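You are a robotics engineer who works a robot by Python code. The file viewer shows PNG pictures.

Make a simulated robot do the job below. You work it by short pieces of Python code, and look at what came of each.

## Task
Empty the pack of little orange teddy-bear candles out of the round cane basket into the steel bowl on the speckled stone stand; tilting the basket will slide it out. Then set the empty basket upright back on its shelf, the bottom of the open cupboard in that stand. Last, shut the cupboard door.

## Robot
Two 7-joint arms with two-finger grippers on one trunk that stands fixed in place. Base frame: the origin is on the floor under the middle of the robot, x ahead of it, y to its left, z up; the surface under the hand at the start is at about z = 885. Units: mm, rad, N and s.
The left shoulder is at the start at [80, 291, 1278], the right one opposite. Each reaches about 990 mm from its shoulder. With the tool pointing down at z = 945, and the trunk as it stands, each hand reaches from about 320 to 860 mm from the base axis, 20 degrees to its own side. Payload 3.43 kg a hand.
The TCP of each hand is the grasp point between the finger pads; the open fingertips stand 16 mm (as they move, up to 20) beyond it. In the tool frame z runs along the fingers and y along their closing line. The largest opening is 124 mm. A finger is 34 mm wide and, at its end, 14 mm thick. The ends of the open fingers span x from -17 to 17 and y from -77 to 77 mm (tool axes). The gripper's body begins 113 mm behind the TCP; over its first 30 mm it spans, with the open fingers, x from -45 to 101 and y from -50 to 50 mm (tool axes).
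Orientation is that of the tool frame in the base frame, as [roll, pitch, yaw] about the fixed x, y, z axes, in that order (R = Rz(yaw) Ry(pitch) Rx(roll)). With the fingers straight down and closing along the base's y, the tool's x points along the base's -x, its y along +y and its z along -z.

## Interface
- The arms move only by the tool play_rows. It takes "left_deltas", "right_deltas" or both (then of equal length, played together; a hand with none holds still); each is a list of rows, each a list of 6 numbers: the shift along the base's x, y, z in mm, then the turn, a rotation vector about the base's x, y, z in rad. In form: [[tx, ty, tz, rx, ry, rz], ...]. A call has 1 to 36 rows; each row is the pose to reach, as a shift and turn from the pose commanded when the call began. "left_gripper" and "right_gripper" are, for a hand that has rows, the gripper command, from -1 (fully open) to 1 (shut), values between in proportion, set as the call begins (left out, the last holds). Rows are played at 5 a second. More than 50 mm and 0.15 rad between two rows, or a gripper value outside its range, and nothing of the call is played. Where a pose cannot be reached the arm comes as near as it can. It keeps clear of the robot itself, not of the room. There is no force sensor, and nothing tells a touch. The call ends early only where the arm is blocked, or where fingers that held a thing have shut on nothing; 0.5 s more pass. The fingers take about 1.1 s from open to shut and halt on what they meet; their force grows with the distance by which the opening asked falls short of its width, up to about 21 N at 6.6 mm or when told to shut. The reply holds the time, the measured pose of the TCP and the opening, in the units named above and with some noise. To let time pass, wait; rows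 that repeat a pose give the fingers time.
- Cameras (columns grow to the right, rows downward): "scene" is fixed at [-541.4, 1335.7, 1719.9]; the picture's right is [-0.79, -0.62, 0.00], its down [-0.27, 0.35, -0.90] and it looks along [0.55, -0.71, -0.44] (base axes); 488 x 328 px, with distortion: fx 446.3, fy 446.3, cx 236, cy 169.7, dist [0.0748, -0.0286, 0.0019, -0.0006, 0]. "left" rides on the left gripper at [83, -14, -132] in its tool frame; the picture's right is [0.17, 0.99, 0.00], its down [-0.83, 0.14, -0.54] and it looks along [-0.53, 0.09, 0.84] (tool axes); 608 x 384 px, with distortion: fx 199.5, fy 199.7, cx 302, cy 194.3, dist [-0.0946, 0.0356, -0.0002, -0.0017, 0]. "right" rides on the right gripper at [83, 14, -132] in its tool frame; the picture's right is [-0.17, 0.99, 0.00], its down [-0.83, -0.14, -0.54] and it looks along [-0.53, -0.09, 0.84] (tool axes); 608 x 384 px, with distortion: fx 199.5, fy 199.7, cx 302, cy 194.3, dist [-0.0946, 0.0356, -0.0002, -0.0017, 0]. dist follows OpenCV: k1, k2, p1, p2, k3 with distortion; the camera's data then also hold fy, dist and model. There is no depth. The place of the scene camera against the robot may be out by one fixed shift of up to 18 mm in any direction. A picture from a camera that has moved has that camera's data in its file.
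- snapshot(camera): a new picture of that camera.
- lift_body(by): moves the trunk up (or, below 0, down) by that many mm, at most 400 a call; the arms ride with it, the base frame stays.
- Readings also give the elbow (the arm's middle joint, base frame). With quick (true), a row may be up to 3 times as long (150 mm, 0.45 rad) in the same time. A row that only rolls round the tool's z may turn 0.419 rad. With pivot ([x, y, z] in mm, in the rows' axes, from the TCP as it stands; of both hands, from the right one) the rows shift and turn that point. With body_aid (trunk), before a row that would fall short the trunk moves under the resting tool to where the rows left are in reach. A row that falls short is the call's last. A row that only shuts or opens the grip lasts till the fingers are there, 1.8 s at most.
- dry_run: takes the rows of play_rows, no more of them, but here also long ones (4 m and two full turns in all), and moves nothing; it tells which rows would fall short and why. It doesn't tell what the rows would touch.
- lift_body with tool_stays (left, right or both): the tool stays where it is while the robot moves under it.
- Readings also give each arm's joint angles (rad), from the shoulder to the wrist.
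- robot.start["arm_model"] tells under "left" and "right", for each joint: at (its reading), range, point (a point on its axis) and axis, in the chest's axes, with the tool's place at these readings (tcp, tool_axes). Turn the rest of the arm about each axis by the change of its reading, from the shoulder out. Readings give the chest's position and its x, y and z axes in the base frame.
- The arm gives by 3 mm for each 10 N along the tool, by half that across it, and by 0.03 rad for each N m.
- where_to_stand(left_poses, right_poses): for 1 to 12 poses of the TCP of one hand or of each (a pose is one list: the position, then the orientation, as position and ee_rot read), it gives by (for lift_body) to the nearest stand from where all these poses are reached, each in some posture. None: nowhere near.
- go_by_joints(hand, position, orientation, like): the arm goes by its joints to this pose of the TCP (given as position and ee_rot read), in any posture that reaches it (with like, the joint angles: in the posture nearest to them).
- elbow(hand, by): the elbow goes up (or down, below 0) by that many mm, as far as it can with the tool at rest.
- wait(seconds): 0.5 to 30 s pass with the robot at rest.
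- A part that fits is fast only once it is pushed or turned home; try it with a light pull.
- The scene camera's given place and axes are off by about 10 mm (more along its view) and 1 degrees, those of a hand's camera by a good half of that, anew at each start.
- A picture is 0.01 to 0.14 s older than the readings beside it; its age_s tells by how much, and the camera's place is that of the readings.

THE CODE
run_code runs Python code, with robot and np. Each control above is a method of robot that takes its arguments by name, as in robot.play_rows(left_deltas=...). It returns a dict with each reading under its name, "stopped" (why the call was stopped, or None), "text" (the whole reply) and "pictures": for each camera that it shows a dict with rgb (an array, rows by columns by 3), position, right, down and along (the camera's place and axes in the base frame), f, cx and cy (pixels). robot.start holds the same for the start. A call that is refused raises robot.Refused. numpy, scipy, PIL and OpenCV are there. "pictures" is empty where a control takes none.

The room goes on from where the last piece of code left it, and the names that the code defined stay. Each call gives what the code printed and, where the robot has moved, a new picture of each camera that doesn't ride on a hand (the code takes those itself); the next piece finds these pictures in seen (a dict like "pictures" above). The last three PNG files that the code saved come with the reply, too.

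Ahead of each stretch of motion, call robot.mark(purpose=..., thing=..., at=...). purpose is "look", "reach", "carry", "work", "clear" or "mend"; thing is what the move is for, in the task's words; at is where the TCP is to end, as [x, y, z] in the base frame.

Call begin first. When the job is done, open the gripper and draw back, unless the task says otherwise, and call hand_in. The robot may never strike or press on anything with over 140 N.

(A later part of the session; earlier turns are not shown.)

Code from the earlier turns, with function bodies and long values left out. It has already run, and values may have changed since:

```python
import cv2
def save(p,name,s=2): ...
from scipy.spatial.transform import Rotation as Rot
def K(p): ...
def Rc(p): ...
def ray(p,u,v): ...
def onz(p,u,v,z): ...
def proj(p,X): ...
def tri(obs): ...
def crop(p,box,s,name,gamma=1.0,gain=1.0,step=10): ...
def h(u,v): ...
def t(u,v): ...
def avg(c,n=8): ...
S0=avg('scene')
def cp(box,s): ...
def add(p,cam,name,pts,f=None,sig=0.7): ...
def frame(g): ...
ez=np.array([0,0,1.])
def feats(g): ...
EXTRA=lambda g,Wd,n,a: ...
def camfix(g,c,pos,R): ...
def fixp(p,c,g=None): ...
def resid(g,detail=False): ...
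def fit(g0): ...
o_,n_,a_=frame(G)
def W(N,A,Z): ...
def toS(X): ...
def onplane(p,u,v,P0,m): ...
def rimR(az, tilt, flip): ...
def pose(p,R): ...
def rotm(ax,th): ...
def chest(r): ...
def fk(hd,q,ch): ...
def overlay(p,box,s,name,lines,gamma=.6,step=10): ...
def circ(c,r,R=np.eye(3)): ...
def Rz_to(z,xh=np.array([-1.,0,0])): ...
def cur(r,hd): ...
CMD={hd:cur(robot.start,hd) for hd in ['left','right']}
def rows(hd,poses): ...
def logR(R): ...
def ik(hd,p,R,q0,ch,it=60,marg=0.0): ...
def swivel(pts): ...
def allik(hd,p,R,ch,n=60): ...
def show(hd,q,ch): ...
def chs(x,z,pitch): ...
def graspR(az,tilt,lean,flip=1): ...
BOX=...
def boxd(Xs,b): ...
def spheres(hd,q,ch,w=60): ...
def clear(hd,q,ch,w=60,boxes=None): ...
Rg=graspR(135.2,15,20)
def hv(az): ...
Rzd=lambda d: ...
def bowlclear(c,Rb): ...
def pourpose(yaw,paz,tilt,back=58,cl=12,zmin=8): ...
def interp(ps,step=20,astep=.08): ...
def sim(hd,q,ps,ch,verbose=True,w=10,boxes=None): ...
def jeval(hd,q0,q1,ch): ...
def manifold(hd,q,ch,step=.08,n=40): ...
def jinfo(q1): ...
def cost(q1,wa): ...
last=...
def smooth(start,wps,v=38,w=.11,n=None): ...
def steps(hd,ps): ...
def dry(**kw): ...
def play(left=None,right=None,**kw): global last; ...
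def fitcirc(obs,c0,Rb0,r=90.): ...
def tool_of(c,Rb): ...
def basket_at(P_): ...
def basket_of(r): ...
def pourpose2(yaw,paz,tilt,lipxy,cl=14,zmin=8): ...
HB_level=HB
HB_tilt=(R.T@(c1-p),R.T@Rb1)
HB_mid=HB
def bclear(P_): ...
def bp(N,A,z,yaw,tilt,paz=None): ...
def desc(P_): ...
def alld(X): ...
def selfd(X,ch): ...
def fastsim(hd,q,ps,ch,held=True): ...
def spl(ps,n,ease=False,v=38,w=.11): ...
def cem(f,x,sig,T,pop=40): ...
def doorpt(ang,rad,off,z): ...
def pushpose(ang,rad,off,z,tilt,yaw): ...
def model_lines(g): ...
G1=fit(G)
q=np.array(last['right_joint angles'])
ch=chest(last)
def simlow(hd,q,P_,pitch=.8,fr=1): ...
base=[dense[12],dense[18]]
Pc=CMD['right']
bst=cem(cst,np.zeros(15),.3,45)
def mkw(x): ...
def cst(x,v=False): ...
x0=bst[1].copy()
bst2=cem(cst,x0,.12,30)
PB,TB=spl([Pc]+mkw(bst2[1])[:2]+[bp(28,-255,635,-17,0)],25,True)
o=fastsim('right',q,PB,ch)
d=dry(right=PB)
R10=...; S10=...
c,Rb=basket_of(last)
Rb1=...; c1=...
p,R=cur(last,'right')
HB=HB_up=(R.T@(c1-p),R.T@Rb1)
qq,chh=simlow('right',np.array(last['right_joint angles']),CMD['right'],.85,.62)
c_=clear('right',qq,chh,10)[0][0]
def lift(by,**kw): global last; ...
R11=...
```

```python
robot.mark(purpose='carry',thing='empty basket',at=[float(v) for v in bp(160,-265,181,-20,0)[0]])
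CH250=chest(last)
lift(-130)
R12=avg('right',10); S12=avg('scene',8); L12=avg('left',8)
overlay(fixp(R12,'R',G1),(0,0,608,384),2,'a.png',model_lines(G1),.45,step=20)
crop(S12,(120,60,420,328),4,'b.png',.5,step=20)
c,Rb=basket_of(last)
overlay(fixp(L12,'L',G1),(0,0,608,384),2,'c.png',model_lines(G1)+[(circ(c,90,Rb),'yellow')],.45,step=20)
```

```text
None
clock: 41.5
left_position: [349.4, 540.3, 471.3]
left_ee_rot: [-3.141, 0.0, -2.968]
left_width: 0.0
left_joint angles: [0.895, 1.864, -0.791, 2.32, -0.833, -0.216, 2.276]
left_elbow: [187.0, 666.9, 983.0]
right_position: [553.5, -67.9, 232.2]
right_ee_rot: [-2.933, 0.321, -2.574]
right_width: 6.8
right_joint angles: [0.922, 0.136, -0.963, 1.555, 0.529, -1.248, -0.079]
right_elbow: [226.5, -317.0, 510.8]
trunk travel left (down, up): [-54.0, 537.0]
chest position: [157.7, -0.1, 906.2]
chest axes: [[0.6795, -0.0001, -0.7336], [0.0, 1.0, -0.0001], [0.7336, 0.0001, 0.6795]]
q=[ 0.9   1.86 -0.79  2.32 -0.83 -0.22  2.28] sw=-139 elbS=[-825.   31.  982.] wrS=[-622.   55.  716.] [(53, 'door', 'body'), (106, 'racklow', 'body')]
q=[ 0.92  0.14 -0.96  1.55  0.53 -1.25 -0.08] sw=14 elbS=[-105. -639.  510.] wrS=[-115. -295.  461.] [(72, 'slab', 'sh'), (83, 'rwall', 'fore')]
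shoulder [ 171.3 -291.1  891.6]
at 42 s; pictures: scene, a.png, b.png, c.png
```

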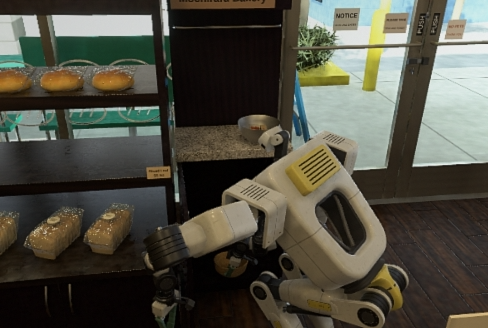

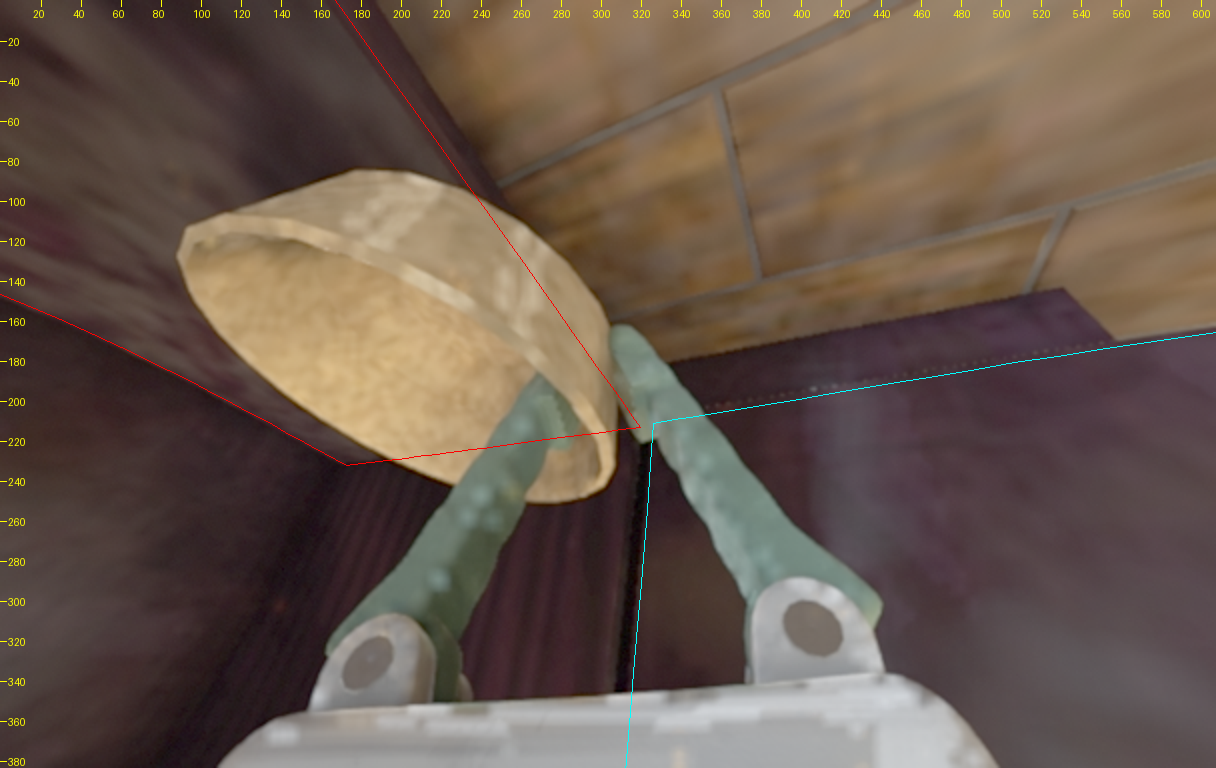

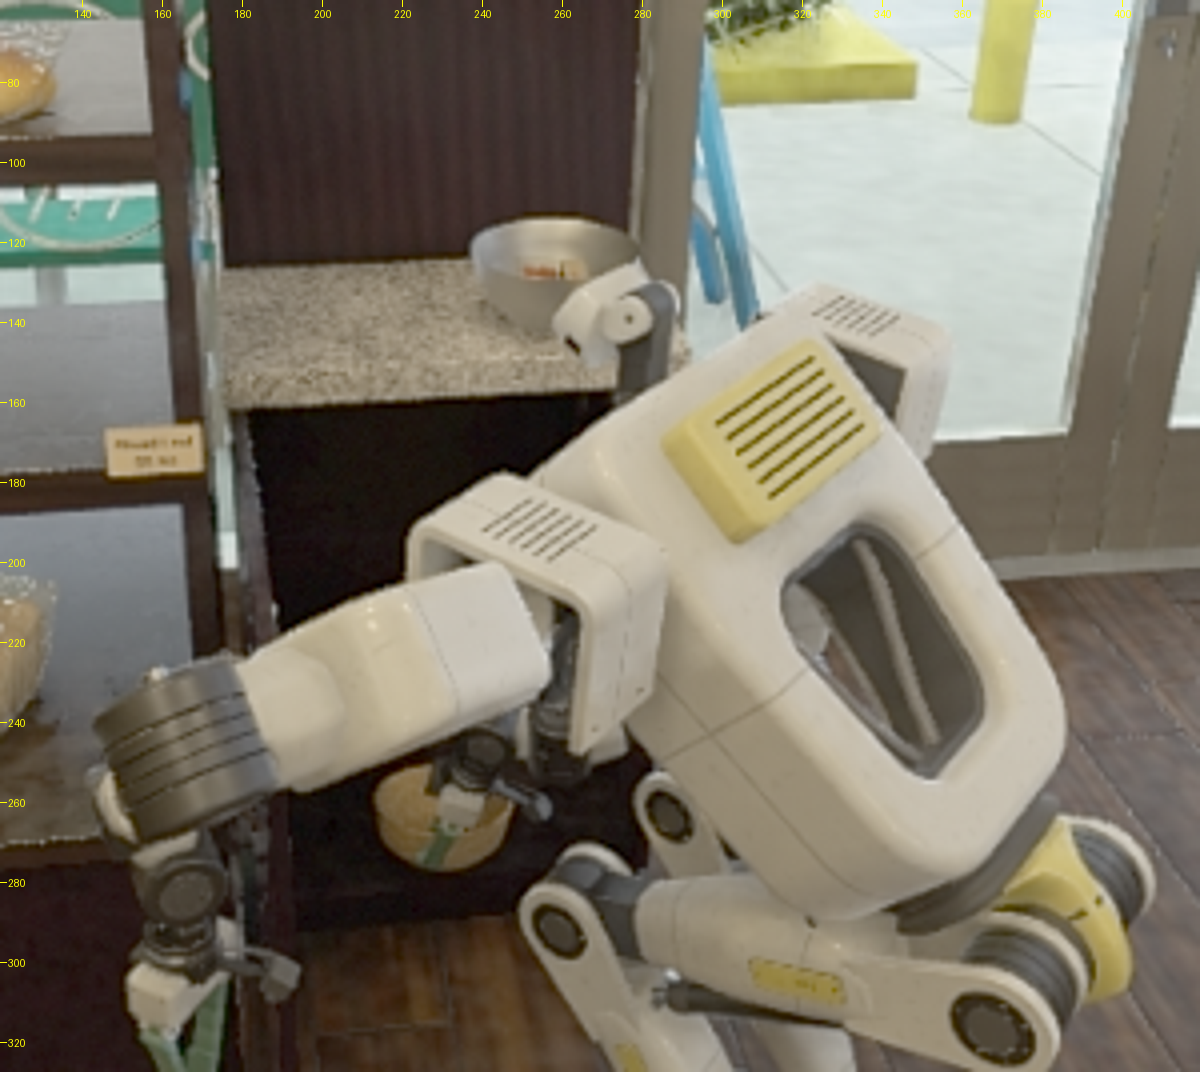

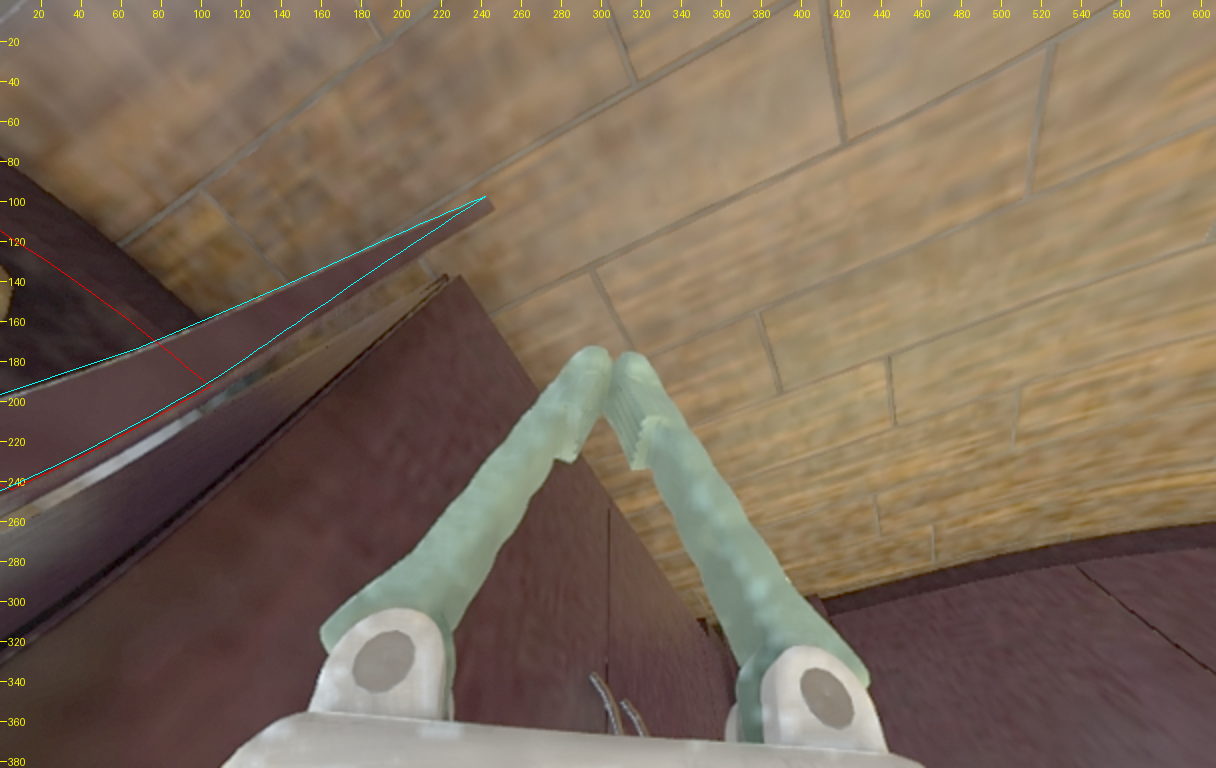

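```python
def ortho(p,z,Ns,As):
    NN,AA=np.meshgrid(Ns,As); X=o_+NN.reshape(-1,1)*n_+AA.reshape(-1,1)*a_+z*ez
    uv=proj(p,X).reshape(*NN.shape,2).astype(np.float32)
    g=p['rgb'].astype(np.float32); im=cv2.remap(g,uv[...,0],uv[...,1],cv2.INTER_LINEAR)
    bad=cv2.dilate((g.mean(2)>45).astype(np.uint8),np.ones((7,7),np.uint8)); m=cv2.remap(1-bad,uv[...,0],uv[...,1],cv2.INTER_NEAREST,borderValue=0)
    return im,m.astype(np.float32)
def sweep(pa,pb,zs,Ns,As):
    out=[]
    for z in zs:
        (a,ma),(b,mb)=ortho(pa,z,Ns,As),ortho(pb,z,Ns,As); m=ma*mb
        def hp(x):
            x=np.log(x.mean(2)+3); bl=lambda s:cv2.GaussianBlur(x*m,(0,0),s)/(cv2.GaussianBlur(m,(0,0),s)+1e-6); return (bl(1.5)-bl(6))[m>0]
        out.append(np.corrcoef(hp(a),hp(b))[0,1])
    return np.array(out)
zs=np.arange(90,135,2.); Ns=np.arange(50,450,2.); As=np.arange(-480,-50,2.)
F10,F11,F12=[fixp(p,'R',G1) for p in (R10,R11,R12)]
for pa,pb in [(F10,F11),(F11,F12),(F10,F12)]:
    s=sweep(pa,pb,zs,Ns,As); print(zs[s.argmax()],np.array2string(s,precision=2,max_line_width=200))
crop(R12,(100,0,340,140),5,'a.png',.4); crop(R11,(180,0,400,180),5,'b.png',.4); crop(R10,(200,0,400,160),5,'c.png',.4)
```

```text
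114.0 [0.46 0.5  0.54 0.58 0.62 0.66 0.7  0.73 0.76 0.79 0.81 0.83 0.83 0.83 0.82 0.81 0.79 0.76 0.72 0.68 0.64 0.59 0.54]
116.0 [0.13 0.17 0.22 0.28 0.34 0.41 0.49 0.57 0.64 0.72 0.78 0.83 0.86 0.88 0.87 0.83 0.78 0.72 0.64 0.55 0.47 0.38 0.29]
114.0 [-0.07 -0.1  -0.12 -0.12 -0.1  -0.05  0.04  0.15  0.28  0.44  0.6   0.72  0.79  0.79  0.72  0.59  0.43  0.25  0.11 -0.01 -0.09 -0.12 -0.14]
at 42 s; pictures: a.png, b.png, c.png
```

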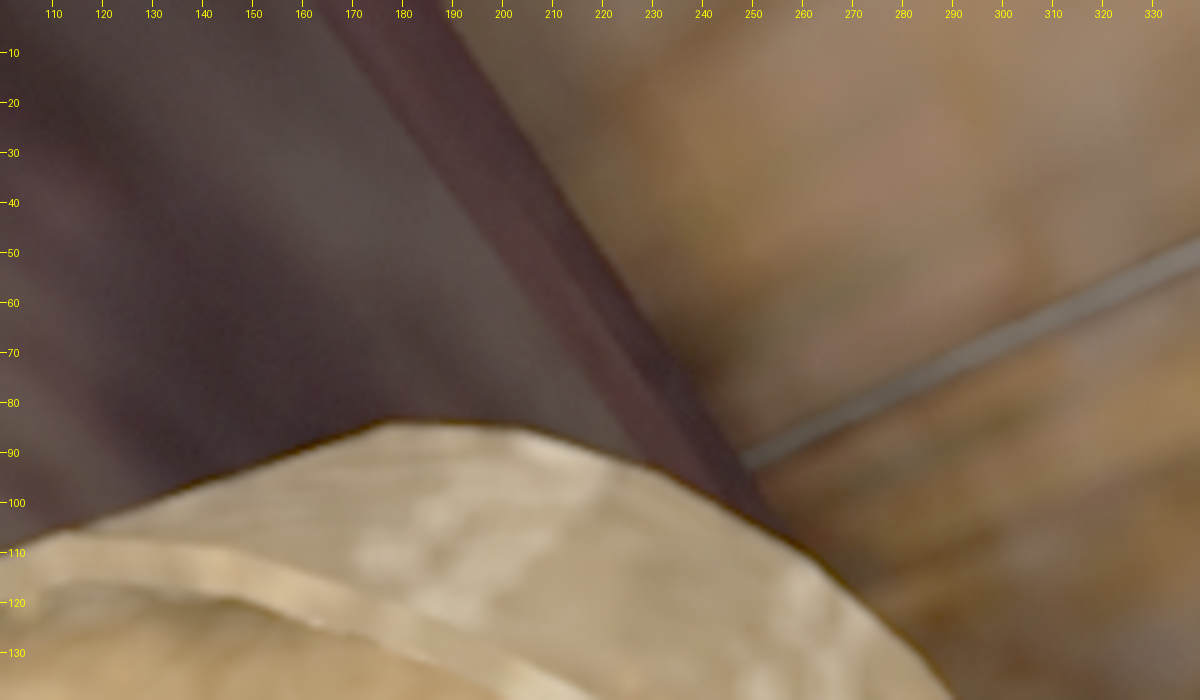

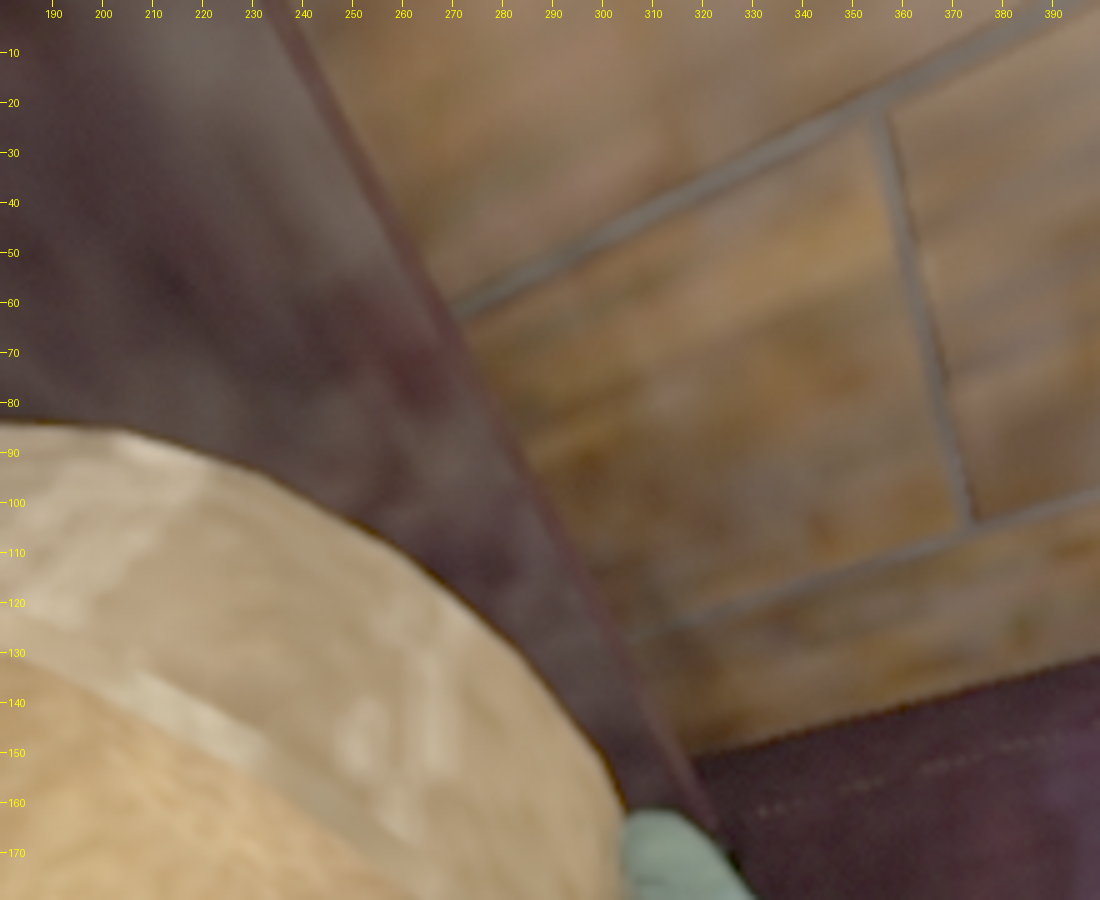

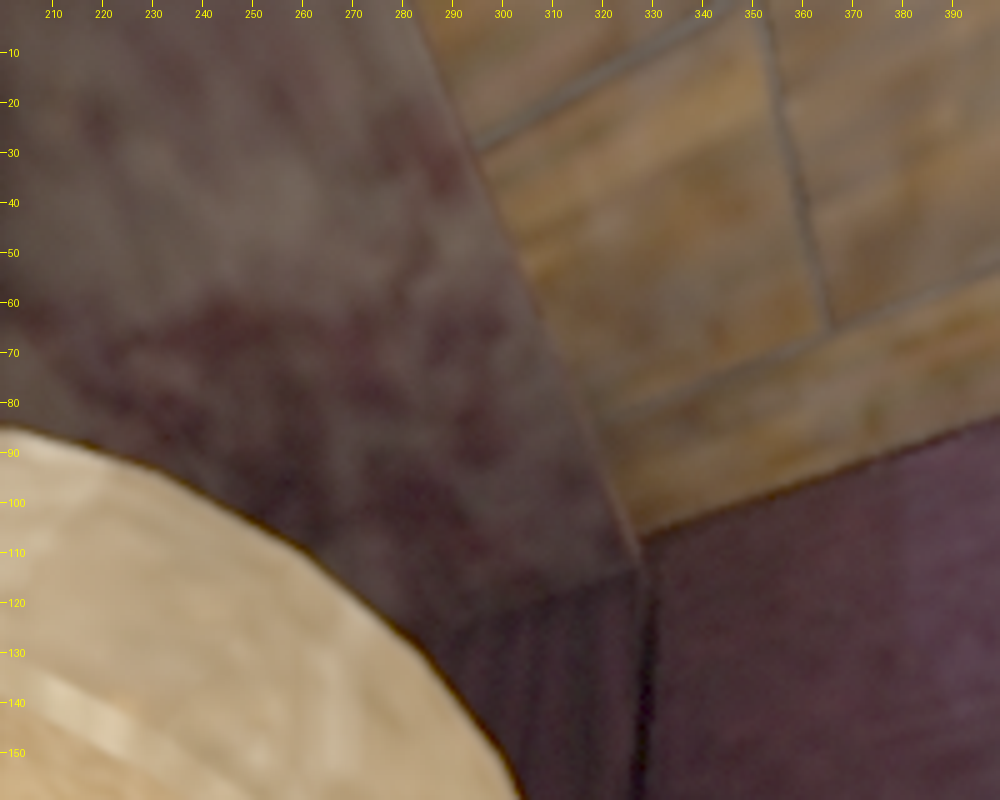

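```python
for H_ in (HB_level,HB_mid,HB_tilt,HB_up): print('tcp in basket',-H_[1].T@H_[0],'up in grasp frame',toS(o_+100*Rg@H_[1][:,2]))
s=.35; HB=(HB_up[0]*(1-s)+HB_tilt[0]*s,Rot.from_rotvec(s*logR(HB_tilt[1]@HB_up[1].T)).as_matrix()@HB_up[1]); HB_pl=HB
BOX['shelf']=([30,-537,0],[570,-4,115])
ch=chest(last); q=np.array(last['right_joint angles'])
Pp=bp(165,-270,185,-19,0); print(Pp[0])
Pp=(np.r_[Pp[0][:2],164.5],Pp[1])
WPI=[(Pp[0]-22*n_+32*ez,Pp[1]),(Pp[0]+10*ez,Pp[1])]
_=sim('right',q,WPI+[Pp],ch,boxes={k:BOX[k] for k in ('rwall',)})
path=smooth(CMD['right'],WPI,v=16,w=.05)[:-1]+[(Pp[0]+z*ez,Pp[1]) for z in (9,5.5,3,1,0)]
print(steps('right',path),dry(right=path))
```

```text
tcp in basket [-61.5  51.6 -23.9] up in grasp frame [10.8  1.8 99.4]
tcp in basket [-61.2  55.  -23.3] up in grasp frame [ 4.9 -0.1 99.9]
tcp in basket [-57.1  55.9 -23. ] up in grasp frame [-6.2 -2.2 99.8]
tcp in basket [-58.7  52.6 -23.3] up in grasp frame [ 6.7 -0.3 99.8]
[ 641.4 -175.4  161.8]
   0 True q=[ 0.95  0.15 -0.74  1.38  0.35 -1.08 -0.09] sw=17 elbS=[ -86. -636.  514.] wrS=[ -20. -303.  418.] (40, 'rwall', 'fore')
   1 True q=[ 0.97  0.13 -0.68  1.27  0.28 -1.   -0.08] sw=17 elbS=[ -85. -625.  515.] wrS=[   2. -303.  396.] (30, 'rwall', 'fore')
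   2 True q=[ 0.97  0.12 -0.67  1.23  0.27 -0.97 -0.07] sw=17 elbS=[ -86. -622.  515.] wrS=[   2. -303.  387.] (31, 'rwall', 'fore')
(17, np.float64(15.9), np.float64(0.018)) every row is in reach
at 42 s; pictures: scene
```

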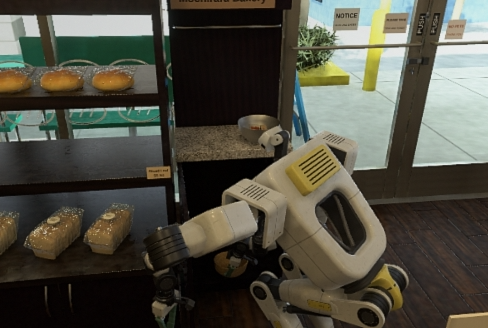

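```python
cands=[]
for A in (-270,-250,-230,-210):
  for yw in (-12,-19,-26):
    Pp=bp(162,A,185,yw,0); Pp=(np.r_[Pp[0][:2],164.],Pp[1])
    WPI=[(Pp[0]-22*n_+32*ez,Pp[1]),(Pp[0]+10*ez,Pp[1])]
    qq=sim('right',q,WPI+[Pp],ch,False); cl=clear('right',qq,ch,10,{'rwall':BOX['rwall']})[0]
    print(A,yw,show('right',qq,ch),cl)
    if qq[1]>0.01: cands.append((cl[0],A,yw,Pp,WPI))
cl,A,yw,Pp,WPI=max(cands,key=lambda x:x[0]); print('chosen',cl,A,yw)
path=smooth(CMD['right'],WPI,v=16,w=.05)[:-1]+[(Pp[0]+z*ez,Pp[1]) for z in (9,5.5,3,1,0)]
d=dry(right=path); print(d)
if d=='every row is in reach' and cl>=30:
    robot.mark(purpose='carry',thing='empty basket',at=[float(v) for v in Pp[0]])
    play(right=path)
    R13=avg('right',8); S13=avg('scene',8); L13=avg('left',6)
    p,R=cur(last,'right'); ls=[(circ(p+R@H_[0],90,R@H_[1]),col) for H_,col in ((HB_up,'red'),(HB_pl,'lime'))]
    overlay(fixp(R13,'R',G1),(0,40,400,300),3,'a.png',ls,.45,step=20)
    overlay(fixp(S13,'S',G1),(185,210,295,295),10,'b.png',ls[1:],.5)
    overlay(fixp(L13,'L',G1),(0,80,160,240),5,'c.png',ls[1:],.5)
```

```text
-270 -12 q=[ 0.93  0.16 -0.64  1.29  0.17 -0.95 -0.12] sw=18 elbS=[ -85. -643.  514.] wrS=[   4. -323.  386.] (22, 'rwall', 'fore')
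-270 -19 q=[ 0.97  0.12 -0.68  1.23  0.28 -0.97 -0.07] sw=17 elbS=[ -87. -622.  515.] wrS=[  -1. -303.  386.] (32, 'rwall', 'fore')
-270 -26 q=[ 1.01  0.08 -0.71  1.16  0.37 -1.   -0.01] sw=15 elbS=[ -88. -599.  518.] wrS=[  -4. -283.  386.] (38, 'rwall', 'fore')
-250 -12 q=[ 0.97  0.13 -0.66  1.23  0.18 -0.94 -0.12] sw=17 elbS=[ -84. -622.  516.] wrS=[   4. -303.  386.] (27, 'rwall', 'fore')
-250 -19 q=[ 1.01  0.08 -0.69  1.17  0.28 -0.97 -0.06] sw=16 elbS=[ -86. -601.  518.] wrS=[  -1. -283.  386.] (33, 'rwall', 'fore')
-250 -26 q=[ 1.05  0.04 -0.71  1.09  0.36 -0.99 -0.  ] sw=14 elbS=[ -88. -577.  522.] wrS=[  -4. -263.  386.] (42, 'rwall', 'fore')
-230 -12 q=[ 1.02  0.09 -0.66  1.17  0.19 -0.93 -0.12] sw=16 elbS=[ -83. -601.  519.] wrS=[   4. -283.  386.] (27, 'rwall', 'fore')
-230 -19 q=[ 1.05  0.05 -0.7   1.1   0.28 -0.95 -0.06] sw=15 elbS=[ -85. -579.  522.] wrS=[  -1. -263.  386.] (38, 'rwall', 'fore')
-230 -26 q=[ 1.1  -0.   -0.72  1.01  0.36 -0.97  0.01] sw=13 elbS=[ -87. -555.  528.] wrS=[  -4. -243.  386.] (39, 'rwall', 'upper')
-210 -12 q=[ 1.06  0.05 -0.67  1.1   0.19 -0.92 -0.12] sw=15 elbS=[ -81. -580.  523.] wrS=[   4. -263.  386.] (32, 'rwall', 'fore')
-210 -19 q=[ 1.1   0.01 -0.7   1.02  0.28 -0.94 -0.05] sw=14 elbS=[ -84. -557.  528.] wrS=[  -1. -243.  386.] (36, 'rwall', 'upper')
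-210 -26 q=[ 1.15 -0.04 -0.71  0.93  0.35 -0.95  0.02] sw=12 elbS=[ -87. -532.  535.] wrS=[  -4. -223.  386.] (37, 'rwall', 'upper')
chosen 42 -250 -26
every row is in reach
right err [-0.7 -0.8 -0.1] 0.005 q=[ 1.05  0.04 -0.72  1.09  0.37 -0.99  0.  ] sw=14 elbS=[ -87. -578.  522.] wrS=[  -5. -263.  386.]
None
clock: 45.2
left_position: [350.5, 539.5, 470.3]
left_ee_rot: [-3.141, -0.001, -2.968]
left_width: 0.0
left_joint angles: [0.895, 1.862, -0.792, 2.32, -0.833, -0.216, 2.274]
left_elbow: [186.5, 667.0, 980.0]
right_position: [661.4, -155.9, 163.9]
right_ee_rot: [-2.837, 0.324, -2.705]
right_width: 6.8
right_joint angles: [1.054, 0.042, -0.721, 1.094, 0.368, -0.99, 0.003]
right_elbow: [284.4, -286.4, 521.4]
right joints allow a turn about the tool's z of: [1.571, -5.411]
trunk travel left (down, up): [-54.0, 537.0]
chest position: [157.8, -0.2, 906.1]
chest axes: [[0.6794, 0.0, -0.7337], [0.0, 1.0, 0.0], [0.7337, 0.0, 0.6794]]
at 45 s; pictures: scene, a.png, b.png, c.png
```

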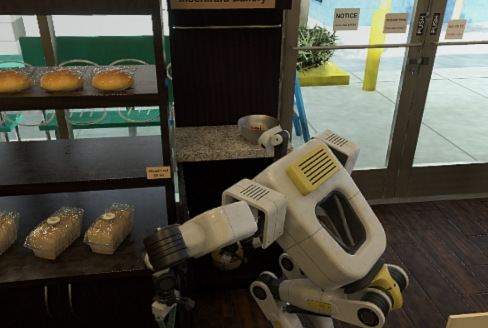

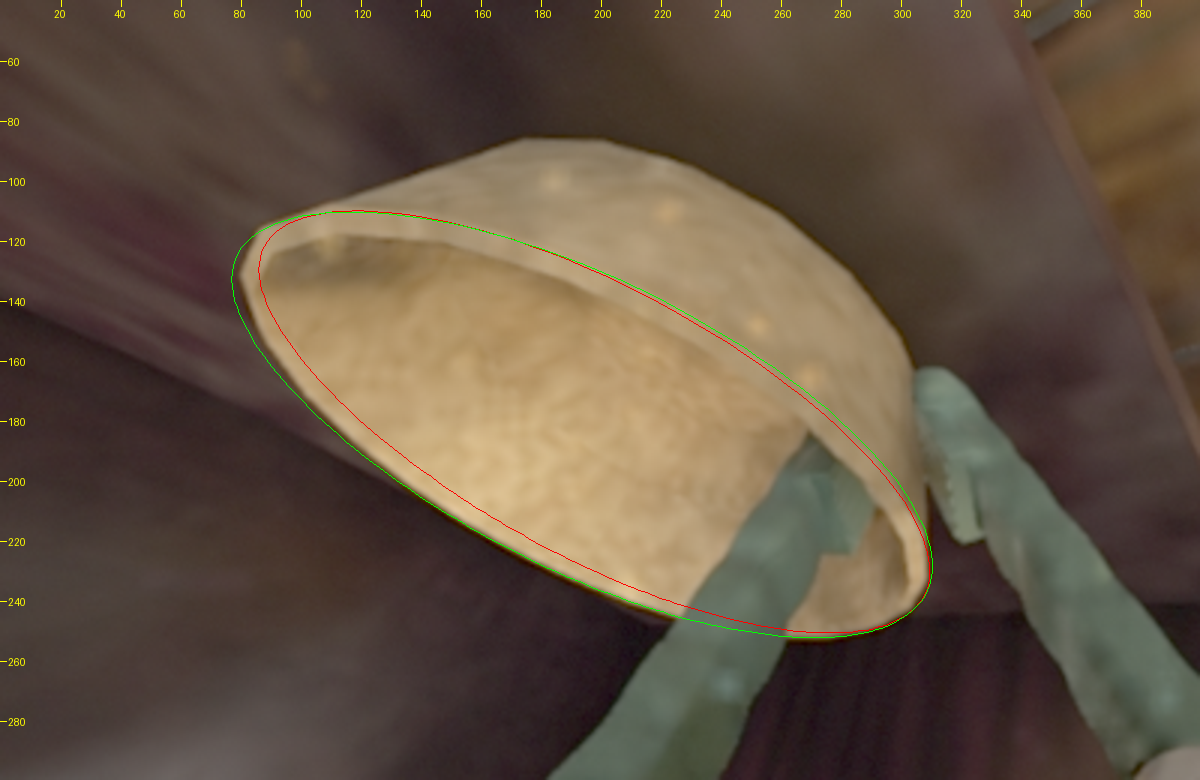

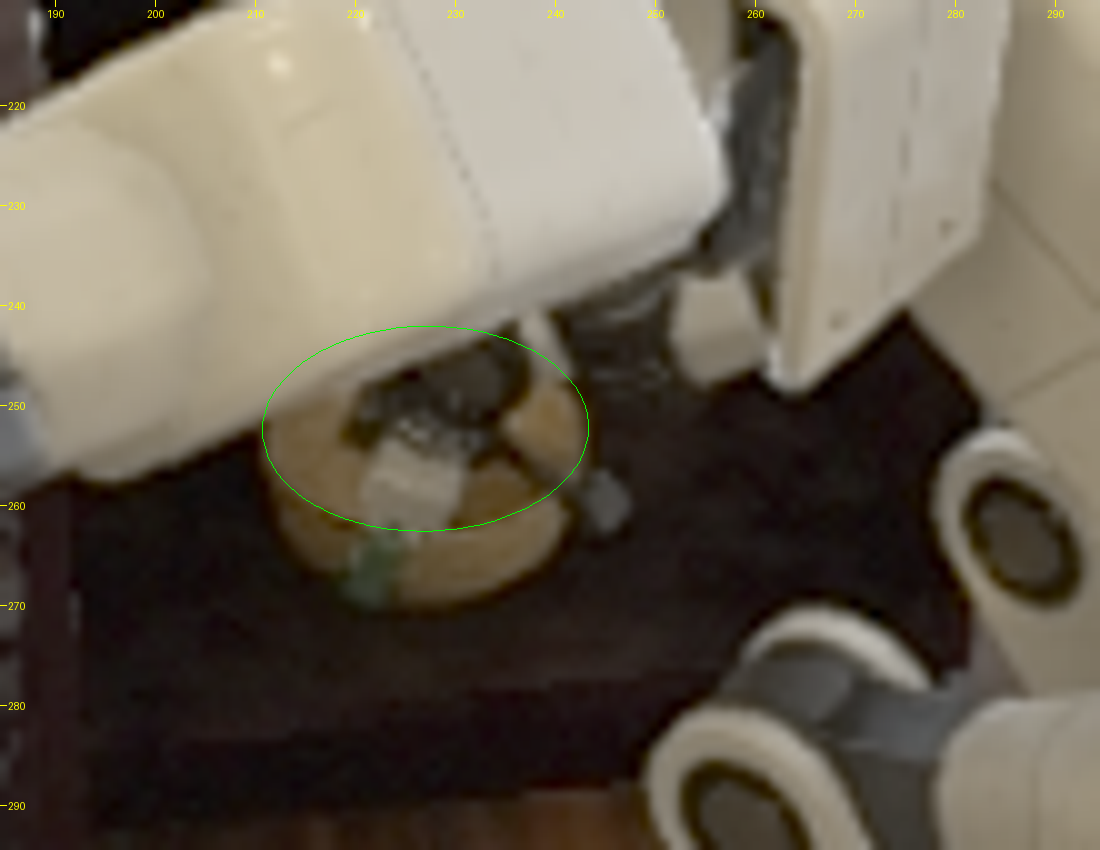

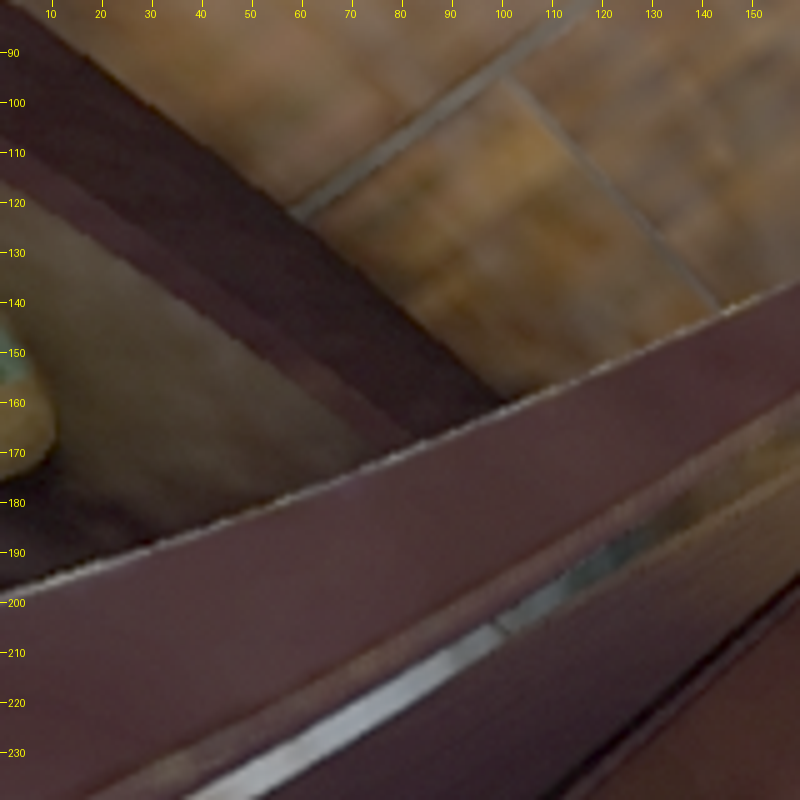

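```python
Pout=(W(-45,-265,280),Pp[1])
WPO=[(Pp[0]-62*Pp[1][:,2],Pp[1]),Pout]
path=smooth(CMD['right'],[(Pp[0]-30*Pp[1][:,2],Pp[1])]+WPO,v=26)
q=np.array(last['right_joint angles']); _=sim('right',q,WPO,ch,w=40,boxes={k:BOX[k] for k in ('rwall','slab')})
d=dry(right=path); print(d,steps('right',path))
if d=='every row is in reach':
    robot.mark(purpose='clear',thing='empty basket',at=[float(v) for v in Pout[0]])
    play(right=[CMD['right']],right_gripper=0.3)
    play(right=path)
    R14=avg('right',8); S14=avg('scene',8)
    c,Rb=basket_at(Pp); ls=[(circ(c,90,Rb),'lime')]
    overlay(fixp(R14,'R',G1),(0,0,608,384),2,'a.png',ls,.45,step=20)
    overlay(fixp(S14,'S',G1),(185,210,295,295),10,'b.png',ls,.5)
```

```text
0 True q=[ 1.01  0.12 -0.82  1.37  0.49 -1.19 -0.05] sw=18 elbS=[ -80. -611.  518.] wrS=[ -28. -274.  442.] (41, 'rwall', 'fore')
   1 True q=[ 1.19  0.27 -1.46  1.68  0.99 -1.53  0.07] sw=37 elbS=[ -13. -611.  539.] wrS=[-139. -310.  502.] (6, 'rwall', 'upper')
every row is in reach (11, np.float64(25.5), np.float64(0.0))
right err [-0.6 -0.7 -0.1] 0.007 q=[ 1.06  0.04 -0.72  1.09  0.37 -0.99  0.  ] sw=14 elbS=[ -87. -578.  522.] wrS=[  -4. -263.  386.]
None
clock: 46.2
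left_position: [350.5, 539.5, 470.3]
left_ee_rot: [-3.141, -0.001, -2.968]
left_width: 0.0
left_joint angles: [0.895, 1.862, -0.792, 2.32, -0.833, -0.216, 2.274]
left_elbow: [186.5, 667.0, 980.0]
right_position: [661.5, -155.8, 163.9]
right_ee_rot: [-2.837, 0.325, -2.709]
right_width: 42.8
right_joint angles: [1.056, 0.042, -0.721, 1.093, 0.368, -0.99, 0.003]
right_elbow: [282.9, -285.2, 521.9]
right joints allow a turn about the tool's z of: [1.571, -5.411]
trunk travel left (down, up): [-54.0, 537.0]
chest position: [157.8, -0.2, 906.1]
chest axes: [[0.6795, 0.0, -0.7337], [0.0, 1.0, 0.0], [0.7337, 0.0, 0.6795]]
right err [-0.  -1.4 -0.4] 0.008 q=[ 1.2   0.27 -1.48  1.68  0.96 -1.54  0.11] sw=38 elbS=[ -10. -611.  540.] wrS=[-140. -311.  501.]
None
clock: 48.8
left_position: [350.5, 539.4, 470.2]
left_ee_rot: [-3.141, -0.001, -2.968]
left_width: 0.0
left_joint angles: [0.895, 1.862, -0.792, 2.32, -0.833, -0.216, 2.274]
left_elbow: [186.5, 667.0, 980.0]
right_position: [533.2, -95.0, 279.6]
right_ee_rot: [-2.837, 0.327, -2.709]
right_width: 42.8
right_joint angles: [1.204, 0.272, -1.478, 1.684, 0.963, -1.538, 0.108]
right_elbow: [314.4, -364.6, 537.5]
right joints allow a turn about the tool's z of: [3.316, -5.236]
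trunk travel left (down, up): [-54.0, 537.0]
chest position: [157.7, -0.2, 906.1]
chest axes: [[0.6795, 0.0, -0.7337], [0.0, 1.0, 0.0], [0.7337, 0.0, 0.6795]]
at 49 s; pictures: scene, a.png, b.png
```

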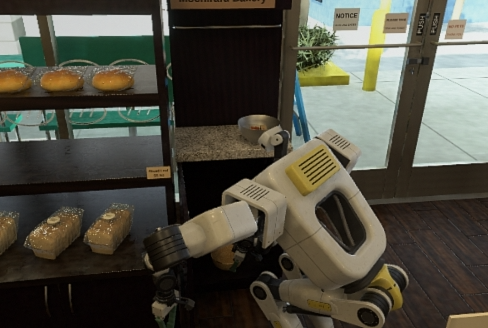

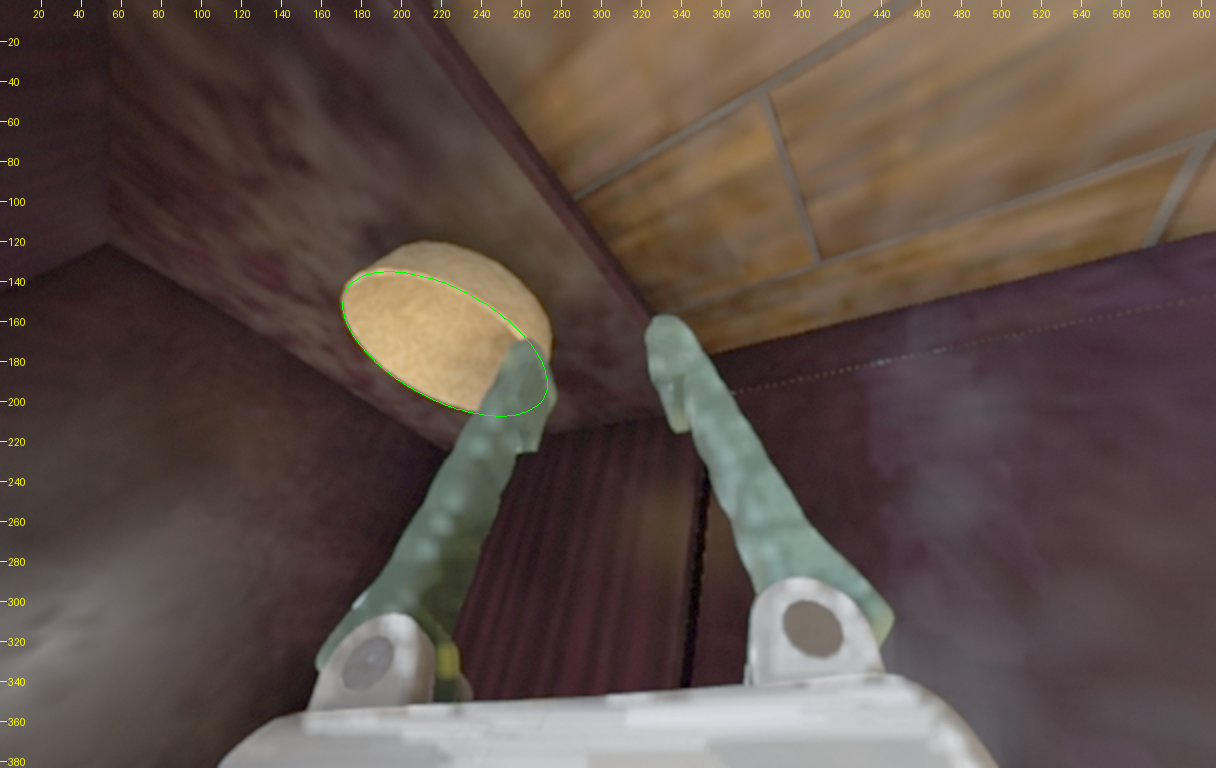

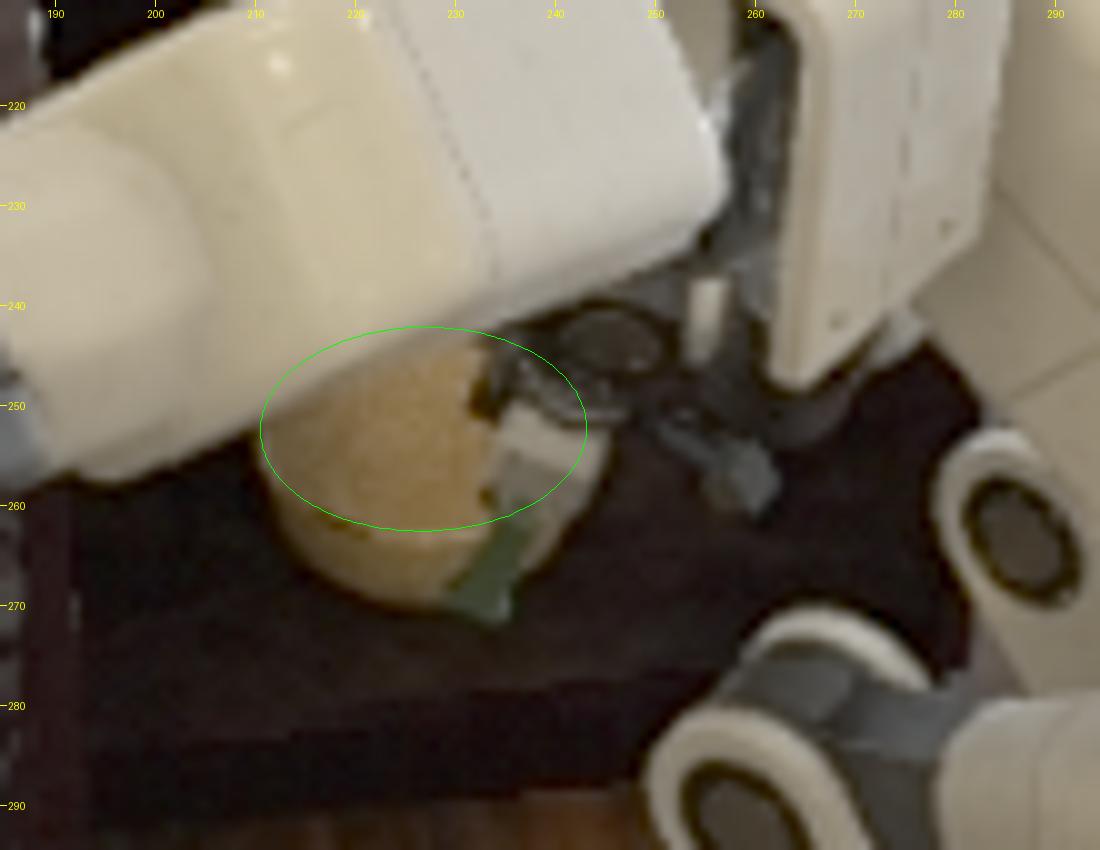

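```python
ch=chest(last); q=np.array(last['right_joint angles']); ql=np.array(last['left_joint angles'])
for qq in manifold('right',q,ch,.2): print(show('right',qq,ch),clear('right',qq,ch,40))
def chat(dn): # dn: mm lowered
    return chs(np.interp(dn,[0,250,380],[81,131.5,171.3]),np.interp(dn,[0,250,380],[1278,1030,891.6]),np.interp(dn,[0,250,380],[.5,.722,.824]))
for hd,qq in (('right',q),('left',ql)):
    for dn in np.arange(360,-1,-20):
        qq,ok=ik(hd,CMD[hd][0]+(380-dn)*ez,CMD[hd][1],qq,chat(dn))
        if dn%60==0: print(hd,dn,ok,show(hd,qq,chat(dn)),clear(hd,qq,chat(dn),40))
for qq in manifold('left',ql,ch,.4): print(show('left',qq,ch),clear('left',qq,ch,10))
Sx=fixp(S0,'S',G1)
for nm,uv,y in [('0L',(284.5,291.5),110),('250L',(267,291),110),('250R',(293.5,262),-110),('380L',(260,291.5),110),('380R',(287.5,263),-110)]:
    print(nm,[onz(Sx,*uv,z) for z in (400,430,460)])
```

```text
q=[ 1.18  0.19 -1.47  1.61  1.38 -1.51 -0.31] sw=33 elbS=[ -37. -594.  533.] wrS=[-140. -311.  501.] [(7, 'rwall', 'upper'), (72, 'slab', 'sh')]
q=[ 1.19  0.22 -1.49  1.64  1.25 -1.53 -0.16] sw=36 elbS=[ -25. -599.  536.] wrS=[-140. -311.  501.] [(3, 'rwall', 'upper'), (72, 'slab', 'sh')]
q=[ 1.2   0.25 -1.49  1.66  1.11 -1.53 -0.03] sw=37 elbS=[ -17. -605.  538.] wrS=[-140. -311.  501.] [(2, 'rwall', 'upper'), (72, 'slab', 'sh')]
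q=[ 1.2   0.27 -1.48  1.68  0.96 -1.54  0.11] sw=38 elbS=[ -10. -611.  540.] wrS=[-140. -311.  501.] [(4, 'rwall', 'upper'), (72, 'slab', 'sh')]
q=[ 1.2   0.29 -1.46  1.7   0.81 -1.54  0.24] sw=39 elbS=[  -4. -616.  542.] wrS=[-140. -311.  501.] [(5, 'rwall', 'fore'), (72, 'slab', 'sh')]
q=[ 1.2   0.31 -1.43  1.72  0.66 -1.54  0.36] sw=39 elbS=[   0. -621.  544.] wrS=[-140. -311.  501.] [(3, 'rwall', 'fore'), (72, 'slab', 'sh')]
q=[ 1.2   0.32 -1.41  1.73  0.51 -1.54  0.49] sw=40 elbS=[   3. -626.  545.] wrS=[-140. -311.  501.] [(1, 'rwall', 'fore'), (72, 'slab', 'sh')]
q=[ 1.19  0.33 -1.37  1.74  0.36 -1.54  0.61] sw=40 elbS=[   6. -629.  545.] wrS=[-140. -311.  501.] [(0, 'rwall', 'fore'), (72, 'slab', 'sh')]
q=[ 1.19  0.34 -1.34  1.75  0.2  -1.54  0.73] sw=40 elbS=[   7. -631.  546.] wrS=[-140. -311.  501.] [(-1, 'rwall', 'fore'), (72, 'slab', 'sh')]
q=[ 1.19  0.34 -1.3   1.75  0.05 -1.54  0.85] sw=40 elbS=[   7. -633.  546.] wrS=[-140. -311.  501.] [(-3, 'rwall', 'fore'), (72, 'slab', 'sh')]
q=[ 1.18  0.34 -1.27  1.75 -0.11 -1.54  0.98] sw=40 elbS=[   7. -632.  546.] wrS=[-140. -311.  501.] [(-4, 'rwall', 'fore'), (72, 'slab', 'sh')]
q=[ 1.18  0.34 -1.23  1.75 -0.26 -1.54  1.1 ] sw=40 elbS=[   7. -631.  546.] wrS=[-140. -311.  501.] [(-7, 'rwall', 'fore'), (72, 'slab', 'sh')]
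q=[ 1.18  0.33 -1.2   1.74 -0.42 -1.54  1.22] sw=40 elbS=[   6. -627.  546.] wrS=[-140. -311.  501.] [(-10, 'rwall', 'fore'), (72, 'slab', 'sh')]
q=[ 1.19  0.32 -1.17  1.73 -0.57 -1.54  1.34] sw=40 elbS=[   5. -623.  546.] wrS=[-140. -311.  501.] [(-13, 'rwall', 'fore'), (72, 'slab', 'sh')]
q=[ 1.19  0.3  -1.15  1.71 -0.72 -1.54  1.47] sw=40 elbS=[   3. -617.  546.] wrS=[-140. -311.  501.] [(-17, 'rwall', 'fore'), (72, 'slab', 'sh')]
q=[ 1.2   0.28 -1.13  1.7  -0.87 -1.54  1.6 ] sw=41 elbS=[   2. -610.  546.] wrS=[-140. -311.  501.] [(-20, 'rwall', 'fore'), (72, 'slab', 'sh')]
q=[ 1.22  0.27 -1.11  1.68 -1.02 -1.54  1.73] sw=42 elbS=[   1. -601.  547.] wrS=[-140. -311.  501.] [(-23, 'rwall', 'fore'), (72, 'slab', 'sh')]
q=[ 1.23  0.25 -1.11  1.65 -1.16 -1.53  1.86] sw=43 elbS=[   0. -592.  548.] wrS=[-140. -311.  501.] [(-24, 'rwall', 'fore'), (72, 'slab', 'sh')]
q=[ 1.26  0.23 -1.12  1.63 -1.3  -1.52  2.  ] sw=45 elbS=[   1. -580.  551.] wrS=[-140. -311.  501.] [(-28, 'rwall', 'upper'), (72, 'slab', 'sh')]
q=[ 1.29  0.21 -1.15  1.6  -1.42 -1.5   2.15] sw=47 elbS=[   4. -568.  556.] wrS=[-140. -311.  501.] [(-39, 'rwall', 'upper'), (72, 'slab', 'sh')]
right 360 True q=[ 1.16  0.26 -1.42  1.67  0.94 -1.52  0.08] sw=36 elbS=[ -22. -617.  558.] wrS=[-139. -310.  522.] [(15, 'rwall', 'upper'), (80, 'slab', 'sh')]
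right 300 True q=[ 1.08  0.23 -1.32  1.62  0.88 -1.48  0.03] sw=32 elbS=[ -49. -629.  617.] wrS=[-139. -310.  582.] [(42, 'rwall', 'upper'), (86, 'slab', 'upper')]
right 240 True q=[ 1.01  0.2  -1.23  1.58  0.83 -1.44  0.01] sw=29 elbS=[ -73. -638.  676.] wrS=[-139. -310.  642.] [(65, 'rwall', 'upper'), (86, 'slab', 'upper')]
right 180 True q=[ 0.95  0.18 -1.18  1.56  0.79 -1.43 -0.01] sw=27 elbS=[ -87. -642.  735.] wrS=[-139. -310.  702.] [(77, 'rwall', 'fore'), (78, 'slab', 'upper')]
right 120 True q=[ 0.89  0.16 -1.13  1.53  0.76 -1.41 -0.02] sw=26 elbS=[-100. -646.  794.] wrS=[-139. -310.  762.] [(68, 'slab', 'fore'), (87, 'rwall', 'fore')]
right 60 True q=[ 0.84  0.15 -1.09  1.51  0.72 -1.4  -0.03] sw=24 elbS=[-112. -648.  853.] wrS=[-139. -310.  822.] [(68, 'slab', 'fore'), (98, 'rwall', 'fore')]
right 0 True q=[ 0.79  0.13 -1.05  1.48  0.69 -1.39 -0.04] sw=23 elbS=[-123. -651.  913.] wrS=[-139. -310.  882.] [(43, 'slab', 'body'), (86, 'bowl', 'body')]
left 360 True q=[ 0.89  1.84 -0.77  2.31 -0.86 -0.21  2.28] sw=-137 elbS=[-831.   28.  996.] wrS=[-622.   56.  736.] [(53, 'door', 'body'), (107, 'racklow', 'body')]
left 300 True q=[ 0.86  1.77 -0.71  2.26 -0.96 -0.21  2.29] sw=-132 elbS=[-846.   20. 1035.] wrS=[-622.   56.  796.] [(53, 'door', 'body'), (107, 'racklow', 'body')]
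left 240 True q=[ 0.85  1.7  -0.67  2.22 -1.06 -0.2   2.29] sw=-126 elbS=[-858.   11. 1073.] wrS=[-622.   56.  856.] [(53, 'door', 'body'), (114, 'racklow', 'body')]
left 180 True q=[ 0.84  1.65 -0.65  2.19 -1.13 -0.2   2.29] sw=-122 elbS=[-866.    5. 1116.] wrS=[-622.   56.  916.] [(53, 'door', 'body'), (129, 'racklow', 'finger')]
left 120 True q=[ 0.83  1.6  -0.64  2.16 -1.2  -0.2   2.29] sw=-118 elbS=[-872.   -1. 1159.] wrS=[-622.   56.  976.] [(58, 'door', 'body'), (135, 'racklow', 'finger')]
left 60 True q=[ 0.83  1.56 -0.64  2.13 -1.27 -0.2   2.28] sw=-115 elbS=[-877.   -7. 1202.] wrS=[-622.   56. 1036.] [(72, 'door', 'finger'), (158, 'racklow', 'finger')]
left 0 True q=[ 0.83  1.51 -0.64  2.1  -1.32 -0.2   2.28] sw=-112 elbS=[-880.  -12. 1247.] wrS=[-622.   56. 1096.] [(80, 'door', 'finger'), (195, 'racklow', 'finger')]
q=[ 2.72  1.82 -2.21  2.31 -1.38 -0.27  2.23] sw=-111 elbS=[-881.  -19.  852.] wrS=[-622.   55.  716.] [(52, 'door', 'body'), (106, 'racklow', 'body')]
q=[ 2.41  1.78 -1.98  2.31 -1.28 -0.26  2.24] sw=-116 elbS=[-877.  -10.  878.] wrS=[-622.   55.  716.] [(52, 'door', 'body'), (106, 'racklow', 'body')]
q=[ 2.11  1.76 -1.73  2.31 -1.2  -0.25  2.24] sw=-120 elbS=[-872.   -3.  898.] wrS=[-622.   55.  716.] [(52, 'door', 'body'), (106, 'racklow', 'body')]
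q=[ 1.81  1.76 -1.48  2.31 -1.13 -0.24  2.25] sw=-124 elbS=[-865.    4.  916.] wrS=[-622.   55.  716.] [(52, 'door', 'body'), (106, 'racklow', 'body')]
q=[ 1.5   1.77 -1.24  2.32 -1.05 -0.23  2.25] sw=-128 elbS=[-857.   11.  934.] wrS=[-622.   55.  716.] [(52, 'door', 'body'), (106, 'racklow', 'body')]
q=[ 1.2   1.8  -1.    2.32 -0.96 -0.23  2.26] sw=-132 elbS=[-845.   19.  955.] wrS=[-622.   55.  716.] [(52, 'door', 'body'), (106, 'racklow', 'body')]
q=[ 0.9   1.86 -0.79  2.32 -0.83 -0.22  2.27] sw=-139 elbS=[-825.   31.  981.] wrS=[-622.   55.  716.] [(52, 'door', 'body'), (106, 'racklow', 'body')]
q=[ 0.61  1.97 -0.65  2.32 -0.65 -0.2   2.29] sw=-148 elbS=[-790.   47. 1016.] wrS=[-622.   55.  716.] [(52, 'door', 'body'), (106, 'racklow', 'body')]
q=[ 0.37  2.13 -0.6   2.33 -0.4  -0.19  2.32] sw=-160 elbS=[-734.   67. 1049.] wrS=[-622.   55.  716.] [(52, 'door', 'body'), (106, 'racklow', 'body')]
q=[ 0.16  2.31 -0.62  2.33 -0.12 -0.19  2.35] sw=-174 elbS=[-660.   85. 1068.] wrS=[-622.   55.  716.] [(52, 'door', 'body'), (106, 'racklow', 'body')]
q=[-0.03  2.49 -0.69  2.33  0.17 -0.19  2.38] sw=172 elbS=[-580.   97. 1066.] wrS=[-622.   55.  716.] [(52, 'door', 'body'), (106, 'racklow', 'body')]
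0L [array([162.4,  48.7, 400. ]), array([146.3,  77.8, 430. ]), array([130.3, 107. , 460. ])]
250L [array([222.5,  91.3, 400. ]), array([205.1, 119.5, 430. ]), array([187.7, 147.7, 460. ])]
250R [array([ 230.7, -142.2,  400. ]), array([ 213.1, -108.7,  430. ]), array([195.6, -75.2, 460. ])]
380L [array([244.3, 111.9, 400. ]), array([226.4, 139.6, 430. ]), array([208.5, 167.3, 460. ])]
380R [array([ 248.9, -119.1,  400. ]), array([230.9, -86.1, 430. ]), array([212.9, -53.2, 460. ])]
at 49 s; pictures: none, as the robot has not moved
```

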